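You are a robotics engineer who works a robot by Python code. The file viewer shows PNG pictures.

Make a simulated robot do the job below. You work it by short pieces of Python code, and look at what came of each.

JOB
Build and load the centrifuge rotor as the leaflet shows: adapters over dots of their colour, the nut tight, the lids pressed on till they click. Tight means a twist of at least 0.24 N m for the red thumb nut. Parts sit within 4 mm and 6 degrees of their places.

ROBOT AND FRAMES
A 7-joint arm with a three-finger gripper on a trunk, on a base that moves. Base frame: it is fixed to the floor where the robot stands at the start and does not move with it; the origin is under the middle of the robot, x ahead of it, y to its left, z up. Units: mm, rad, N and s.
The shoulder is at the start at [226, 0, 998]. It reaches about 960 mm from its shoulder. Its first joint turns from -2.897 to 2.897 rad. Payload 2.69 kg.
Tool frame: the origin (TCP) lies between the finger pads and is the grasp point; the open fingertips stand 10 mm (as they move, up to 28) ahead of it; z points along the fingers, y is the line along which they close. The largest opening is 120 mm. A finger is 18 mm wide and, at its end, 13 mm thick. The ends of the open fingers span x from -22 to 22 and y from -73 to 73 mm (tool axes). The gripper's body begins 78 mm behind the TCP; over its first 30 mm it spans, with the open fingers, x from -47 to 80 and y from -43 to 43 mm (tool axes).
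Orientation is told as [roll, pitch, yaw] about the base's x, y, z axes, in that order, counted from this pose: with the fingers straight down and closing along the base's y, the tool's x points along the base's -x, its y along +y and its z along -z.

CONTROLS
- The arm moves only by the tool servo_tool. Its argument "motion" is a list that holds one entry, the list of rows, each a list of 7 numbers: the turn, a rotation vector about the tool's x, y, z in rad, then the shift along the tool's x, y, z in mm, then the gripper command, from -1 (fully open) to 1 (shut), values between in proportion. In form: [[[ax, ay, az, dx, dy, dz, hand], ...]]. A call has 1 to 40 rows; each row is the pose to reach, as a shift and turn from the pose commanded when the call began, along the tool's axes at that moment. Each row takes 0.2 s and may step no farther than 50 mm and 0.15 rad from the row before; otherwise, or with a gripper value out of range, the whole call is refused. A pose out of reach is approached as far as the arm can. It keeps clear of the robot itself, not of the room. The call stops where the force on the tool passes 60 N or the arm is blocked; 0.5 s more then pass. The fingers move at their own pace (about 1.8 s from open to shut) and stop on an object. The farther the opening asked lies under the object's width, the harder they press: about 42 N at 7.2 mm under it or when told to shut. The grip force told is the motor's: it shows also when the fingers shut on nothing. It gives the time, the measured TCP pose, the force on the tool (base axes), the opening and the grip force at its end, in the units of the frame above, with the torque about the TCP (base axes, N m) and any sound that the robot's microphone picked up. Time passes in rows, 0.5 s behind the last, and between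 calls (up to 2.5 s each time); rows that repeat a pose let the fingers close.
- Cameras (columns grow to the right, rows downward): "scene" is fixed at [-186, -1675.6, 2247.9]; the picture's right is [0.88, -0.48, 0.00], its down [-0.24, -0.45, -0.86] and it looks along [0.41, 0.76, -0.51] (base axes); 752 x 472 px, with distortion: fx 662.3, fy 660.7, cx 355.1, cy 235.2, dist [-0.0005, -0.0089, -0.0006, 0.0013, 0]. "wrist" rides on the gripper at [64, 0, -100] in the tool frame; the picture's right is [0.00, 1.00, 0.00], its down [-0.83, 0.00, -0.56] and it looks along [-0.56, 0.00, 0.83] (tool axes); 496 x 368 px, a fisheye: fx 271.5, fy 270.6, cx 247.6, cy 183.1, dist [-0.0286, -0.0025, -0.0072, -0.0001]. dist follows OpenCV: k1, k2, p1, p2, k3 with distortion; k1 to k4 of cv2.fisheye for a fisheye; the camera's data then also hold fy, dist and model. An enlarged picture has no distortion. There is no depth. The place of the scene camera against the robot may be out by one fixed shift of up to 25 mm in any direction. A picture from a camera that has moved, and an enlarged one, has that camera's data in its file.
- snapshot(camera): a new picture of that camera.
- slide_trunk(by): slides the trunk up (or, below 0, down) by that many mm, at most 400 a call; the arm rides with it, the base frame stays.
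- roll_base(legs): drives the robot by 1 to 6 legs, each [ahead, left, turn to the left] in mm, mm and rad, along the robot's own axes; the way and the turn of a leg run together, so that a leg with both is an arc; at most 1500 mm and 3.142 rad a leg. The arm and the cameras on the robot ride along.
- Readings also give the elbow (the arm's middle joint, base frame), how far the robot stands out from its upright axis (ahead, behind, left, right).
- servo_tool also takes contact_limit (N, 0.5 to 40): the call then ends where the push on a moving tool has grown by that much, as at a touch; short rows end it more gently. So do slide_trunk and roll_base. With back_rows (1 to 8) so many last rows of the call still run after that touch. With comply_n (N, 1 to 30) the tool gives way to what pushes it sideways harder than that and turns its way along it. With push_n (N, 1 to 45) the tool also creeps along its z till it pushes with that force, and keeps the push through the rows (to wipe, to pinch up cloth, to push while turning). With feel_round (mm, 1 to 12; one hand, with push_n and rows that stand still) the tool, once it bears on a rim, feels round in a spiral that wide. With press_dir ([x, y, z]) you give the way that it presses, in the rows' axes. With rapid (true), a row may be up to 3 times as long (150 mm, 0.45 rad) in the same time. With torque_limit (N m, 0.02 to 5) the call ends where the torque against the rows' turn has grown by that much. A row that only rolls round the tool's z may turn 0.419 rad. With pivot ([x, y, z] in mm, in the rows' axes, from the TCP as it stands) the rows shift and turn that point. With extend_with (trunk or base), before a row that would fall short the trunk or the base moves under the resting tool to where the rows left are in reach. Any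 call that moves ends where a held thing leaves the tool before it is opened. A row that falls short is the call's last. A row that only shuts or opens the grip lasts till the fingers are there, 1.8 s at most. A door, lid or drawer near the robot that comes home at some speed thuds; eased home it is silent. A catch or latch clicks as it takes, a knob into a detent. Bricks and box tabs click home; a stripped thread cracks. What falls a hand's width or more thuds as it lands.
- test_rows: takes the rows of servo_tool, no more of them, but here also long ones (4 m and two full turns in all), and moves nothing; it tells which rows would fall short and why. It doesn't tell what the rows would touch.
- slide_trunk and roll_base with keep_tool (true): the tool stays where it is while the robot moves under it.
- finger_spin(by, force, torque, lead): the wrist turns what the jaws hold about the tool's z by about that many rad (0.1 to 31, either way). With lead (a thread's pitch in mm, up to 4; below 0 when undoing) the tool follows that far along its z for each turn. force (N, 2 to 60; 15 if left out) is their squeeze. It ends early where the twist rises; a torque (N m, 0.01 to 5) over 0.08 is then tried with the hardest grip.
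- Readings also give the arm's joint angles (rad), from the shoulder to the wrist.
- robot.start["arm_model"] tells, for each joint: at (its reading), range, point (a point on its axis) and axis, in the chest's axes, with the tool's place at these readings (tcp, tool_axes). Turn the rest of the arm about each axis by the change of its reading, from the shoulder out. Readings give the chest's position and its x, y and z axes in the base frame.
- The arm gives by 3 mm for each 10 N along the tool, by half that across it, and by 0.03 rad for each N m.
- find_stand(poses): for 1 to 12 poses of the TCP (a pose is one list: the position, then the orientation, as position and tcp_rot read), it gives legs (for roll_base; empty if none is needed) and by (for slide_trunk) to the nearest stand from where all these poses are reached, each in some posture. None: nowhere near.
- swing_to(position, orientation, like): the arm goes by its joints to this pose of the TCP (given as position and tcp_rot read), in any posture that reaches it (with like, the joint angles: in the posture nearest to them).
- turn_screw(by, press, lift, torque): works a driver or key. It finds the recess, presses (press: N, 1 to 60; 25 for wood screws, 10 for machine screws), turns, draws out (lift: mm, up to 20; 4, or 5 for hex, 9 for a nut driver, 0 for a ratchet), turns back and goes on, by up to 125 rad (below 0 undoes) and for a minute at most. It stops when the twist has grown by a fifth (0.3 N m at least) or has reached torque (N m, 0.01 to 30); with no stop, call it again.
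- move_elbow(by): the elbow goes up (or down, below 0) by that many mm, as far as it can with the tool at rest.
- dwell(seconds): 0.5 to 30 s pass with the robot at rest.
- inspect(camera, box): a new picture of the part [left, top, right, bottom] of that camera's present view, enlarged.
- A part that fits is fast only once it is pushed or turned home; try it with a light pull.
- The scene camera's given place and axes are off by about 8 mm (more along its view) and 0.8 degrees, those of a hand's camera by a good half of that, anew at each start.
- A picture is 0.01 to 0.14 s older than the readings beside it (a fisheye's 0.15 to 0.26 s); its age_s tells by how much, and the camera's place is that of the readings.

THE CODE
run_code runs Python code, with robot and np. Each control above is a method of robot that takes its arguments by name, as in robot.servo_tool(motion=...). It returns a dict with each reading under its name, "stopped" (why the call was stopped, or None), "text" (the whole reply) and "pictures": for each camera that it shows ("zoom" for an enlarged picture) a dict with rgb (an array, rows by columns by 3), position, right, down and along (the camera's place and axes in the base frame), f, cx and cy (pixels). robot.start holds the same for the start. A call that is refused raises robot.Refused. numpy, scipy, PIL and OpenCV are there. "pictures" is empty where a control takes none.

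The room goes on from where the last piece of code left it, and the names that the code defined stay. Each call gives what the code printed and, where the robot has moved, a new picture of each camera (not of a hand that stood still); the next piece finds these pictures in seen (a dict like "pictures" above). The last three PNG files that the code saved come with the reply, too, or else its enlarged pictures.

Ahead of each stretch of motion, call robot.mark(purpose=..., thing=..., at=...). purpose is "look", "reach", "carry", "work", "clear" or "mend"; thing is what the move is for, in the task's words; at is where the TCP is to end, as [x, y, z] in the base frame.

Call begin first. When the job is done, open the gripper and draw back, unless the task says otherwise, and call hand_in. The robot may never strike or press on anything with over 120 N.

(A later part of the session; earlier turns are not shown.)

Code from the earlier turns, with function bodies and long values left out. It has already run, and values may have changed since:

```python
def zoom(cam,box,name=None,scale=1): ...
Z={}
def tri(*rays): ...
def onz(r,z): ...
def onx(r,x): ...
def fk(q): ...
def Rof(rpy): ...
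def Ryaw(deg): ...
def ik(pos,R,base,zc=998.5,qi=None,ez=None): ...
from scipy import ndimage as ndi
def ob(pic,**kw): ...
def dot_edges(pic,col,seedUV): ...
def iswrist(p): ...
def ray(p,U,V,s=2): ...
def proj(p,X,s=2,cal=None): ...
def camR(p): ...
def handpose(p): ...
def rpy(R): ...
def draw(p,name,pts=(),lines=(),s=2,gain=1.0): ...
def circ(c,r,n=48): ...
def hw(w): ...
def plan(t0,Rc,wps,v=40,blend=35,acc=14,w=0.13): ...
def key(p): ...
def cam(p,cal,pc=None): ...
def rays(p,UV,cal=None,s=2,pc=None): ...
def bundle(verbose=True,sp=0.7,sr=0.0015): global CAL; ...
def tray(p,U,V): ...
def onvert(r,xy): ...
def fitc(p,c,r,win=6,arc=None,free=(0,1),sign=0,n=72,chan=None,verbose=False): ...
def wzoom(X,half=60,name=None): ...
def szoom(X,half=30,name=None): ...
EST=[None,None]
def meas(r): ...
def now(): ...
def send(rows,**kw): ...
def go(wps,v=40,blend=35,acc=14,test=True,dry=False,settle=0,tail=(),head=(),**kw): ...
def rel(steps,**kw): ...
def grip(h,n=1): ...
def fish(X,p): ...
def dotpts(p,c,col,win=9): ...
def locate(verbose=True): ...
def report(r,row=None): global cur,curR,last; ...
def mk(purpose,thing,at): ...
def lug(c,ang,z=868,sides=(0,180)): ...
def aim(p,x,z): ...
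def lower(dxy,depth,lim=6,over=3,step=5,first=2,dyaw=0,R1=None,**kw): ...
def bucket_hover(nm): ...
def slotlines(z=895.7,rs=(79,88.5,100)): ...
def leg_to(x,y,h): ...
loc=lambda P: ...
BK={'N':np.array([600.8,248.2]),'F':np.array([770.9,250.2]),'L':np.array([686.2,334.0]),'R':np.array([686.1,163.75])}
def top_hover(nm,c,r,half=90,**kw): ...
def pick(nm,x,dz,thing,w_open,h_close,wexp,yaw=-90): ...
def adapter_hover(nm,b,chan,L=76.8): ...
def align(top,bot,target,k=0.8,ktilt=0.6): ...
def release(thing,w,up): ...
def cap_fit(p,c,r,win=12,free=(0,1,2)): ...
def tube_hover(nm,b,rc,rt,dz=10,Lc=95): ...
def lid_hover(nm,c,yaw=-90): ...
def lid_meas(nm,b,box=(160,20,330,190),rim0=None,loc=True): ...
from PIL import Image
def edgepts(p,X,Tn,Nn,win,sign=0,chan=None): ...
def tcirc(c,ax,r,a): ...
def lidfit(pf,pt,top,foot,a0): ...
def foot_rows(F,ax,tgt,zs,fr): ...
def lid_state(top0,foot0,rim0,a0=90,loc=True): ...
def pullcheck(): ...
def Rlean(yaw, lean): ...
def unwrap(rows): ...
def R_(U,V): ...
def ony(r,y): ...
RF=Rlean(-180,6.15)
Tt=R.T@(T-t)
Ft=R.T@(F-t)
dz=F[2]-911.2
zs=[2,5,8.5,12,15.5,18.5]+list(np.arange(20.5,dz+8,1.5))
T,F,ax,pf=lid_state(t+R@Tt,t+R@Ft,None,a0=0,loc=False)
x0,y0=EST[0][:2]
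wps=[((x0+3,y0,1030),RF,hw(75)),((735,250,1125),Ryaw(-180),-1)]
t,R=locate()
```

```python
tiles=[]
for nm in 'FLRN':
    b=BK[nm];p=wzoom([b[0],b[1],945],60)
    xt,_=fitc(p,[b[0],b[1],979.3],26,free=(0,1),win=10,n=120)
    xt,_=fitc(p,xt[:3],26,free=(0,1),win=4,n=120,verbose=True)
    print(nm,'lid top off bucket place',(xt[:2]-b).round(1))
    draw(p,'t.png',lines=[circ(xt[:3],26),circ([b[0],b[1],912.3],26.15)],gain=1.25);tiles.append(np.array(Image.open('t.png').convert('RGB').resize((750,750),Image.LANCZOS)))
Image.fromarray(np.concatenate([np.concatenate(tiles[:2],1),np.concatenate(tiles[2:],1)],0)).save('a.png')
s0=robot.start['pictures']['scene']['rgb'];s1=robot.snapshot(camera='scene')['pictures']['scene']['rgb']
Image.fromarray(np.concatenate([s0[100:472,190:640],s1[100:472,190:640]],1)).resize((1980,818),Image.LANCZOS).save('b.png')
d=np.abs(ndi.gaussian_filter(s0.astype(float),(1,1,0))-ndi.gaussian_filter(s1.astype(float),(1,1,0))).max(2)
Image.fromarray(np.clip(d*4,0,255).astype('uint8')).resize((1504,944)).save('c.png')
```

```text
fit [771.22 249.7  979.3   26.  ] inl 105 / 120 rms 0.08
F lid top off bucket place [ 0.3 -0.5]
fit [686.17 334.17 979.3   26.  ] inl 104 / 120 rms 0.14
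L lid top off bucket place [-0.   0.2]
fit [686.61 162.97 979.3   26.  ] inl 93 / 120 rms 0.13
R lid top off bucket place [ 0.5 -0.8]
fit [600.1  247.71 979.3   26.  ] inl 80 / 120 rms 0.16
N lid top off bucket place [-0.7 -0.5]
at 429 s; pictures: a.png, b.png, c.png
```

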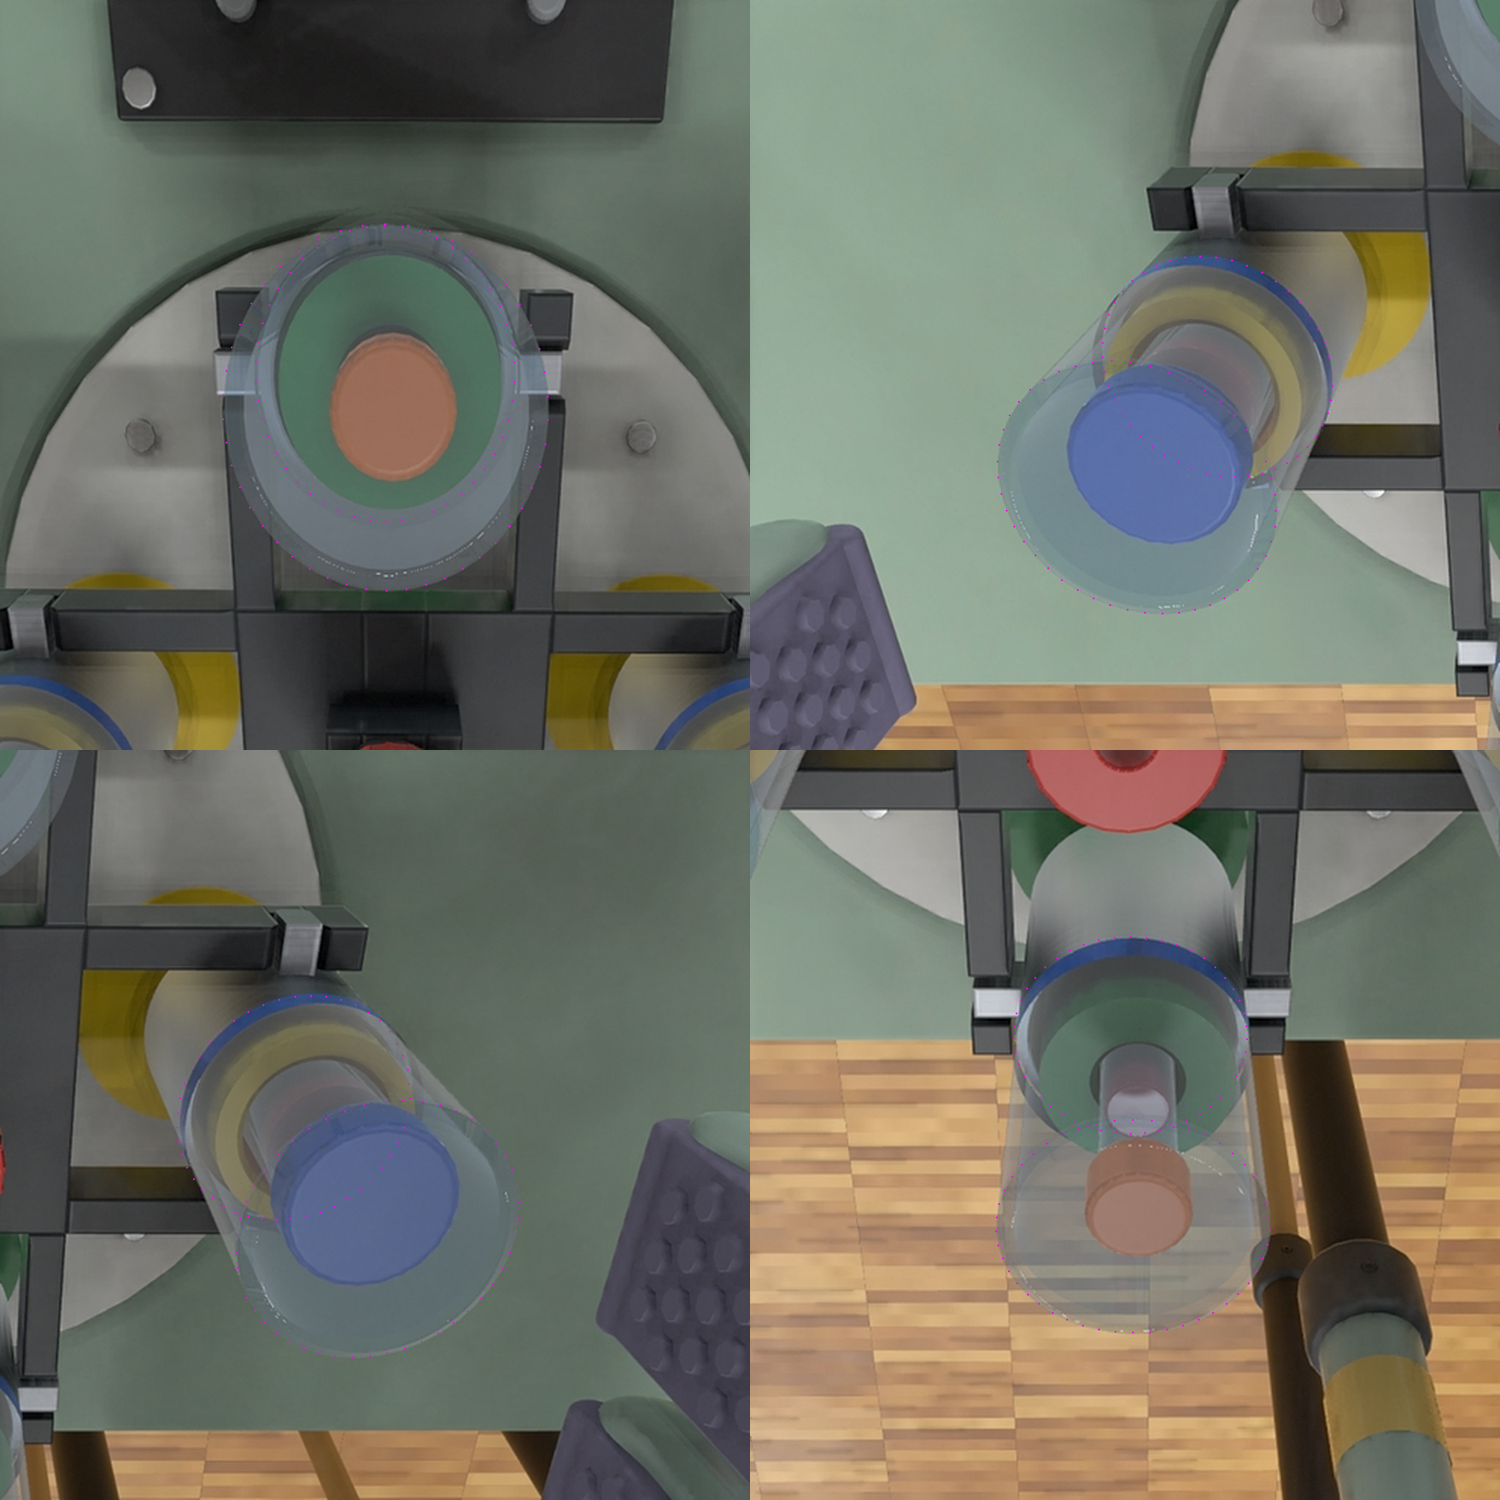

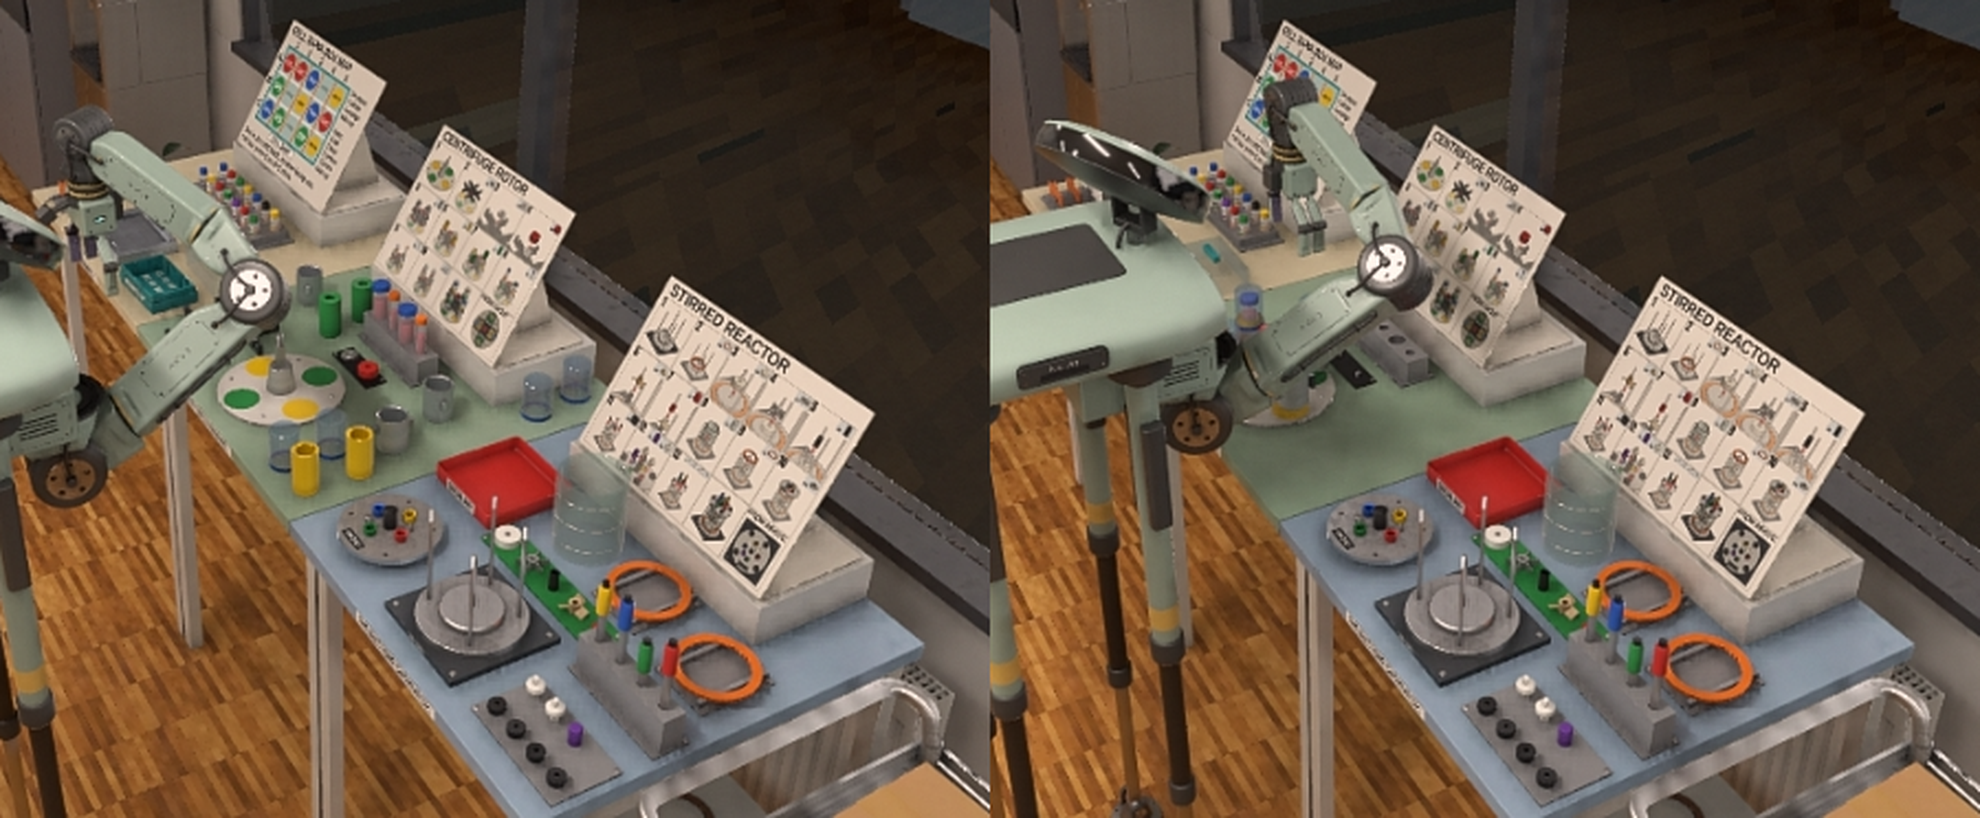

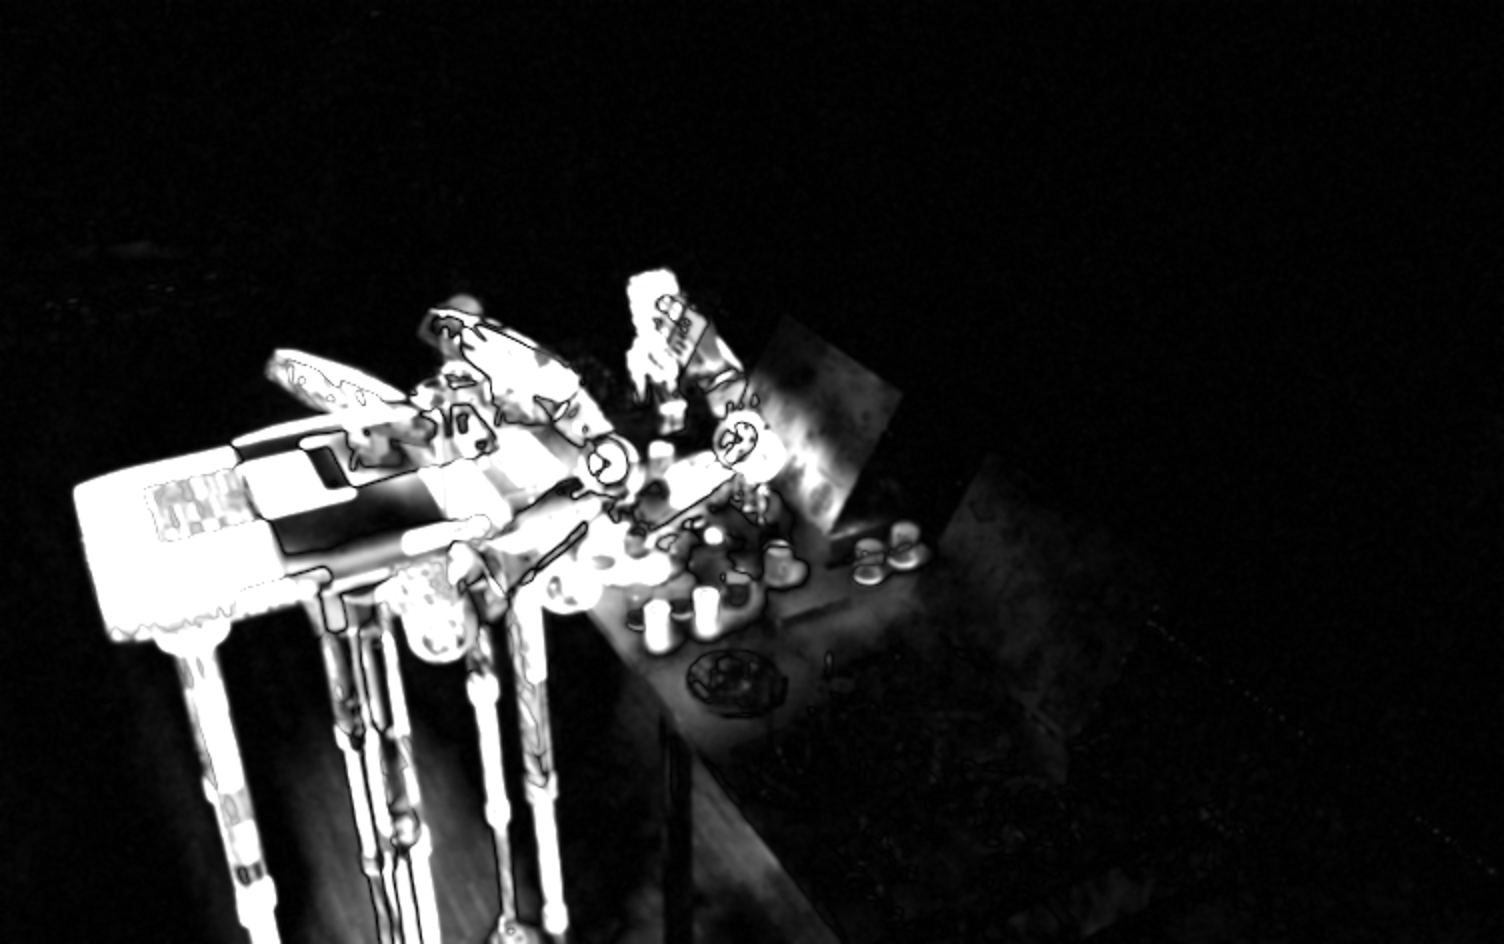

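Request:
hand_in()

```text
Handed in.
```

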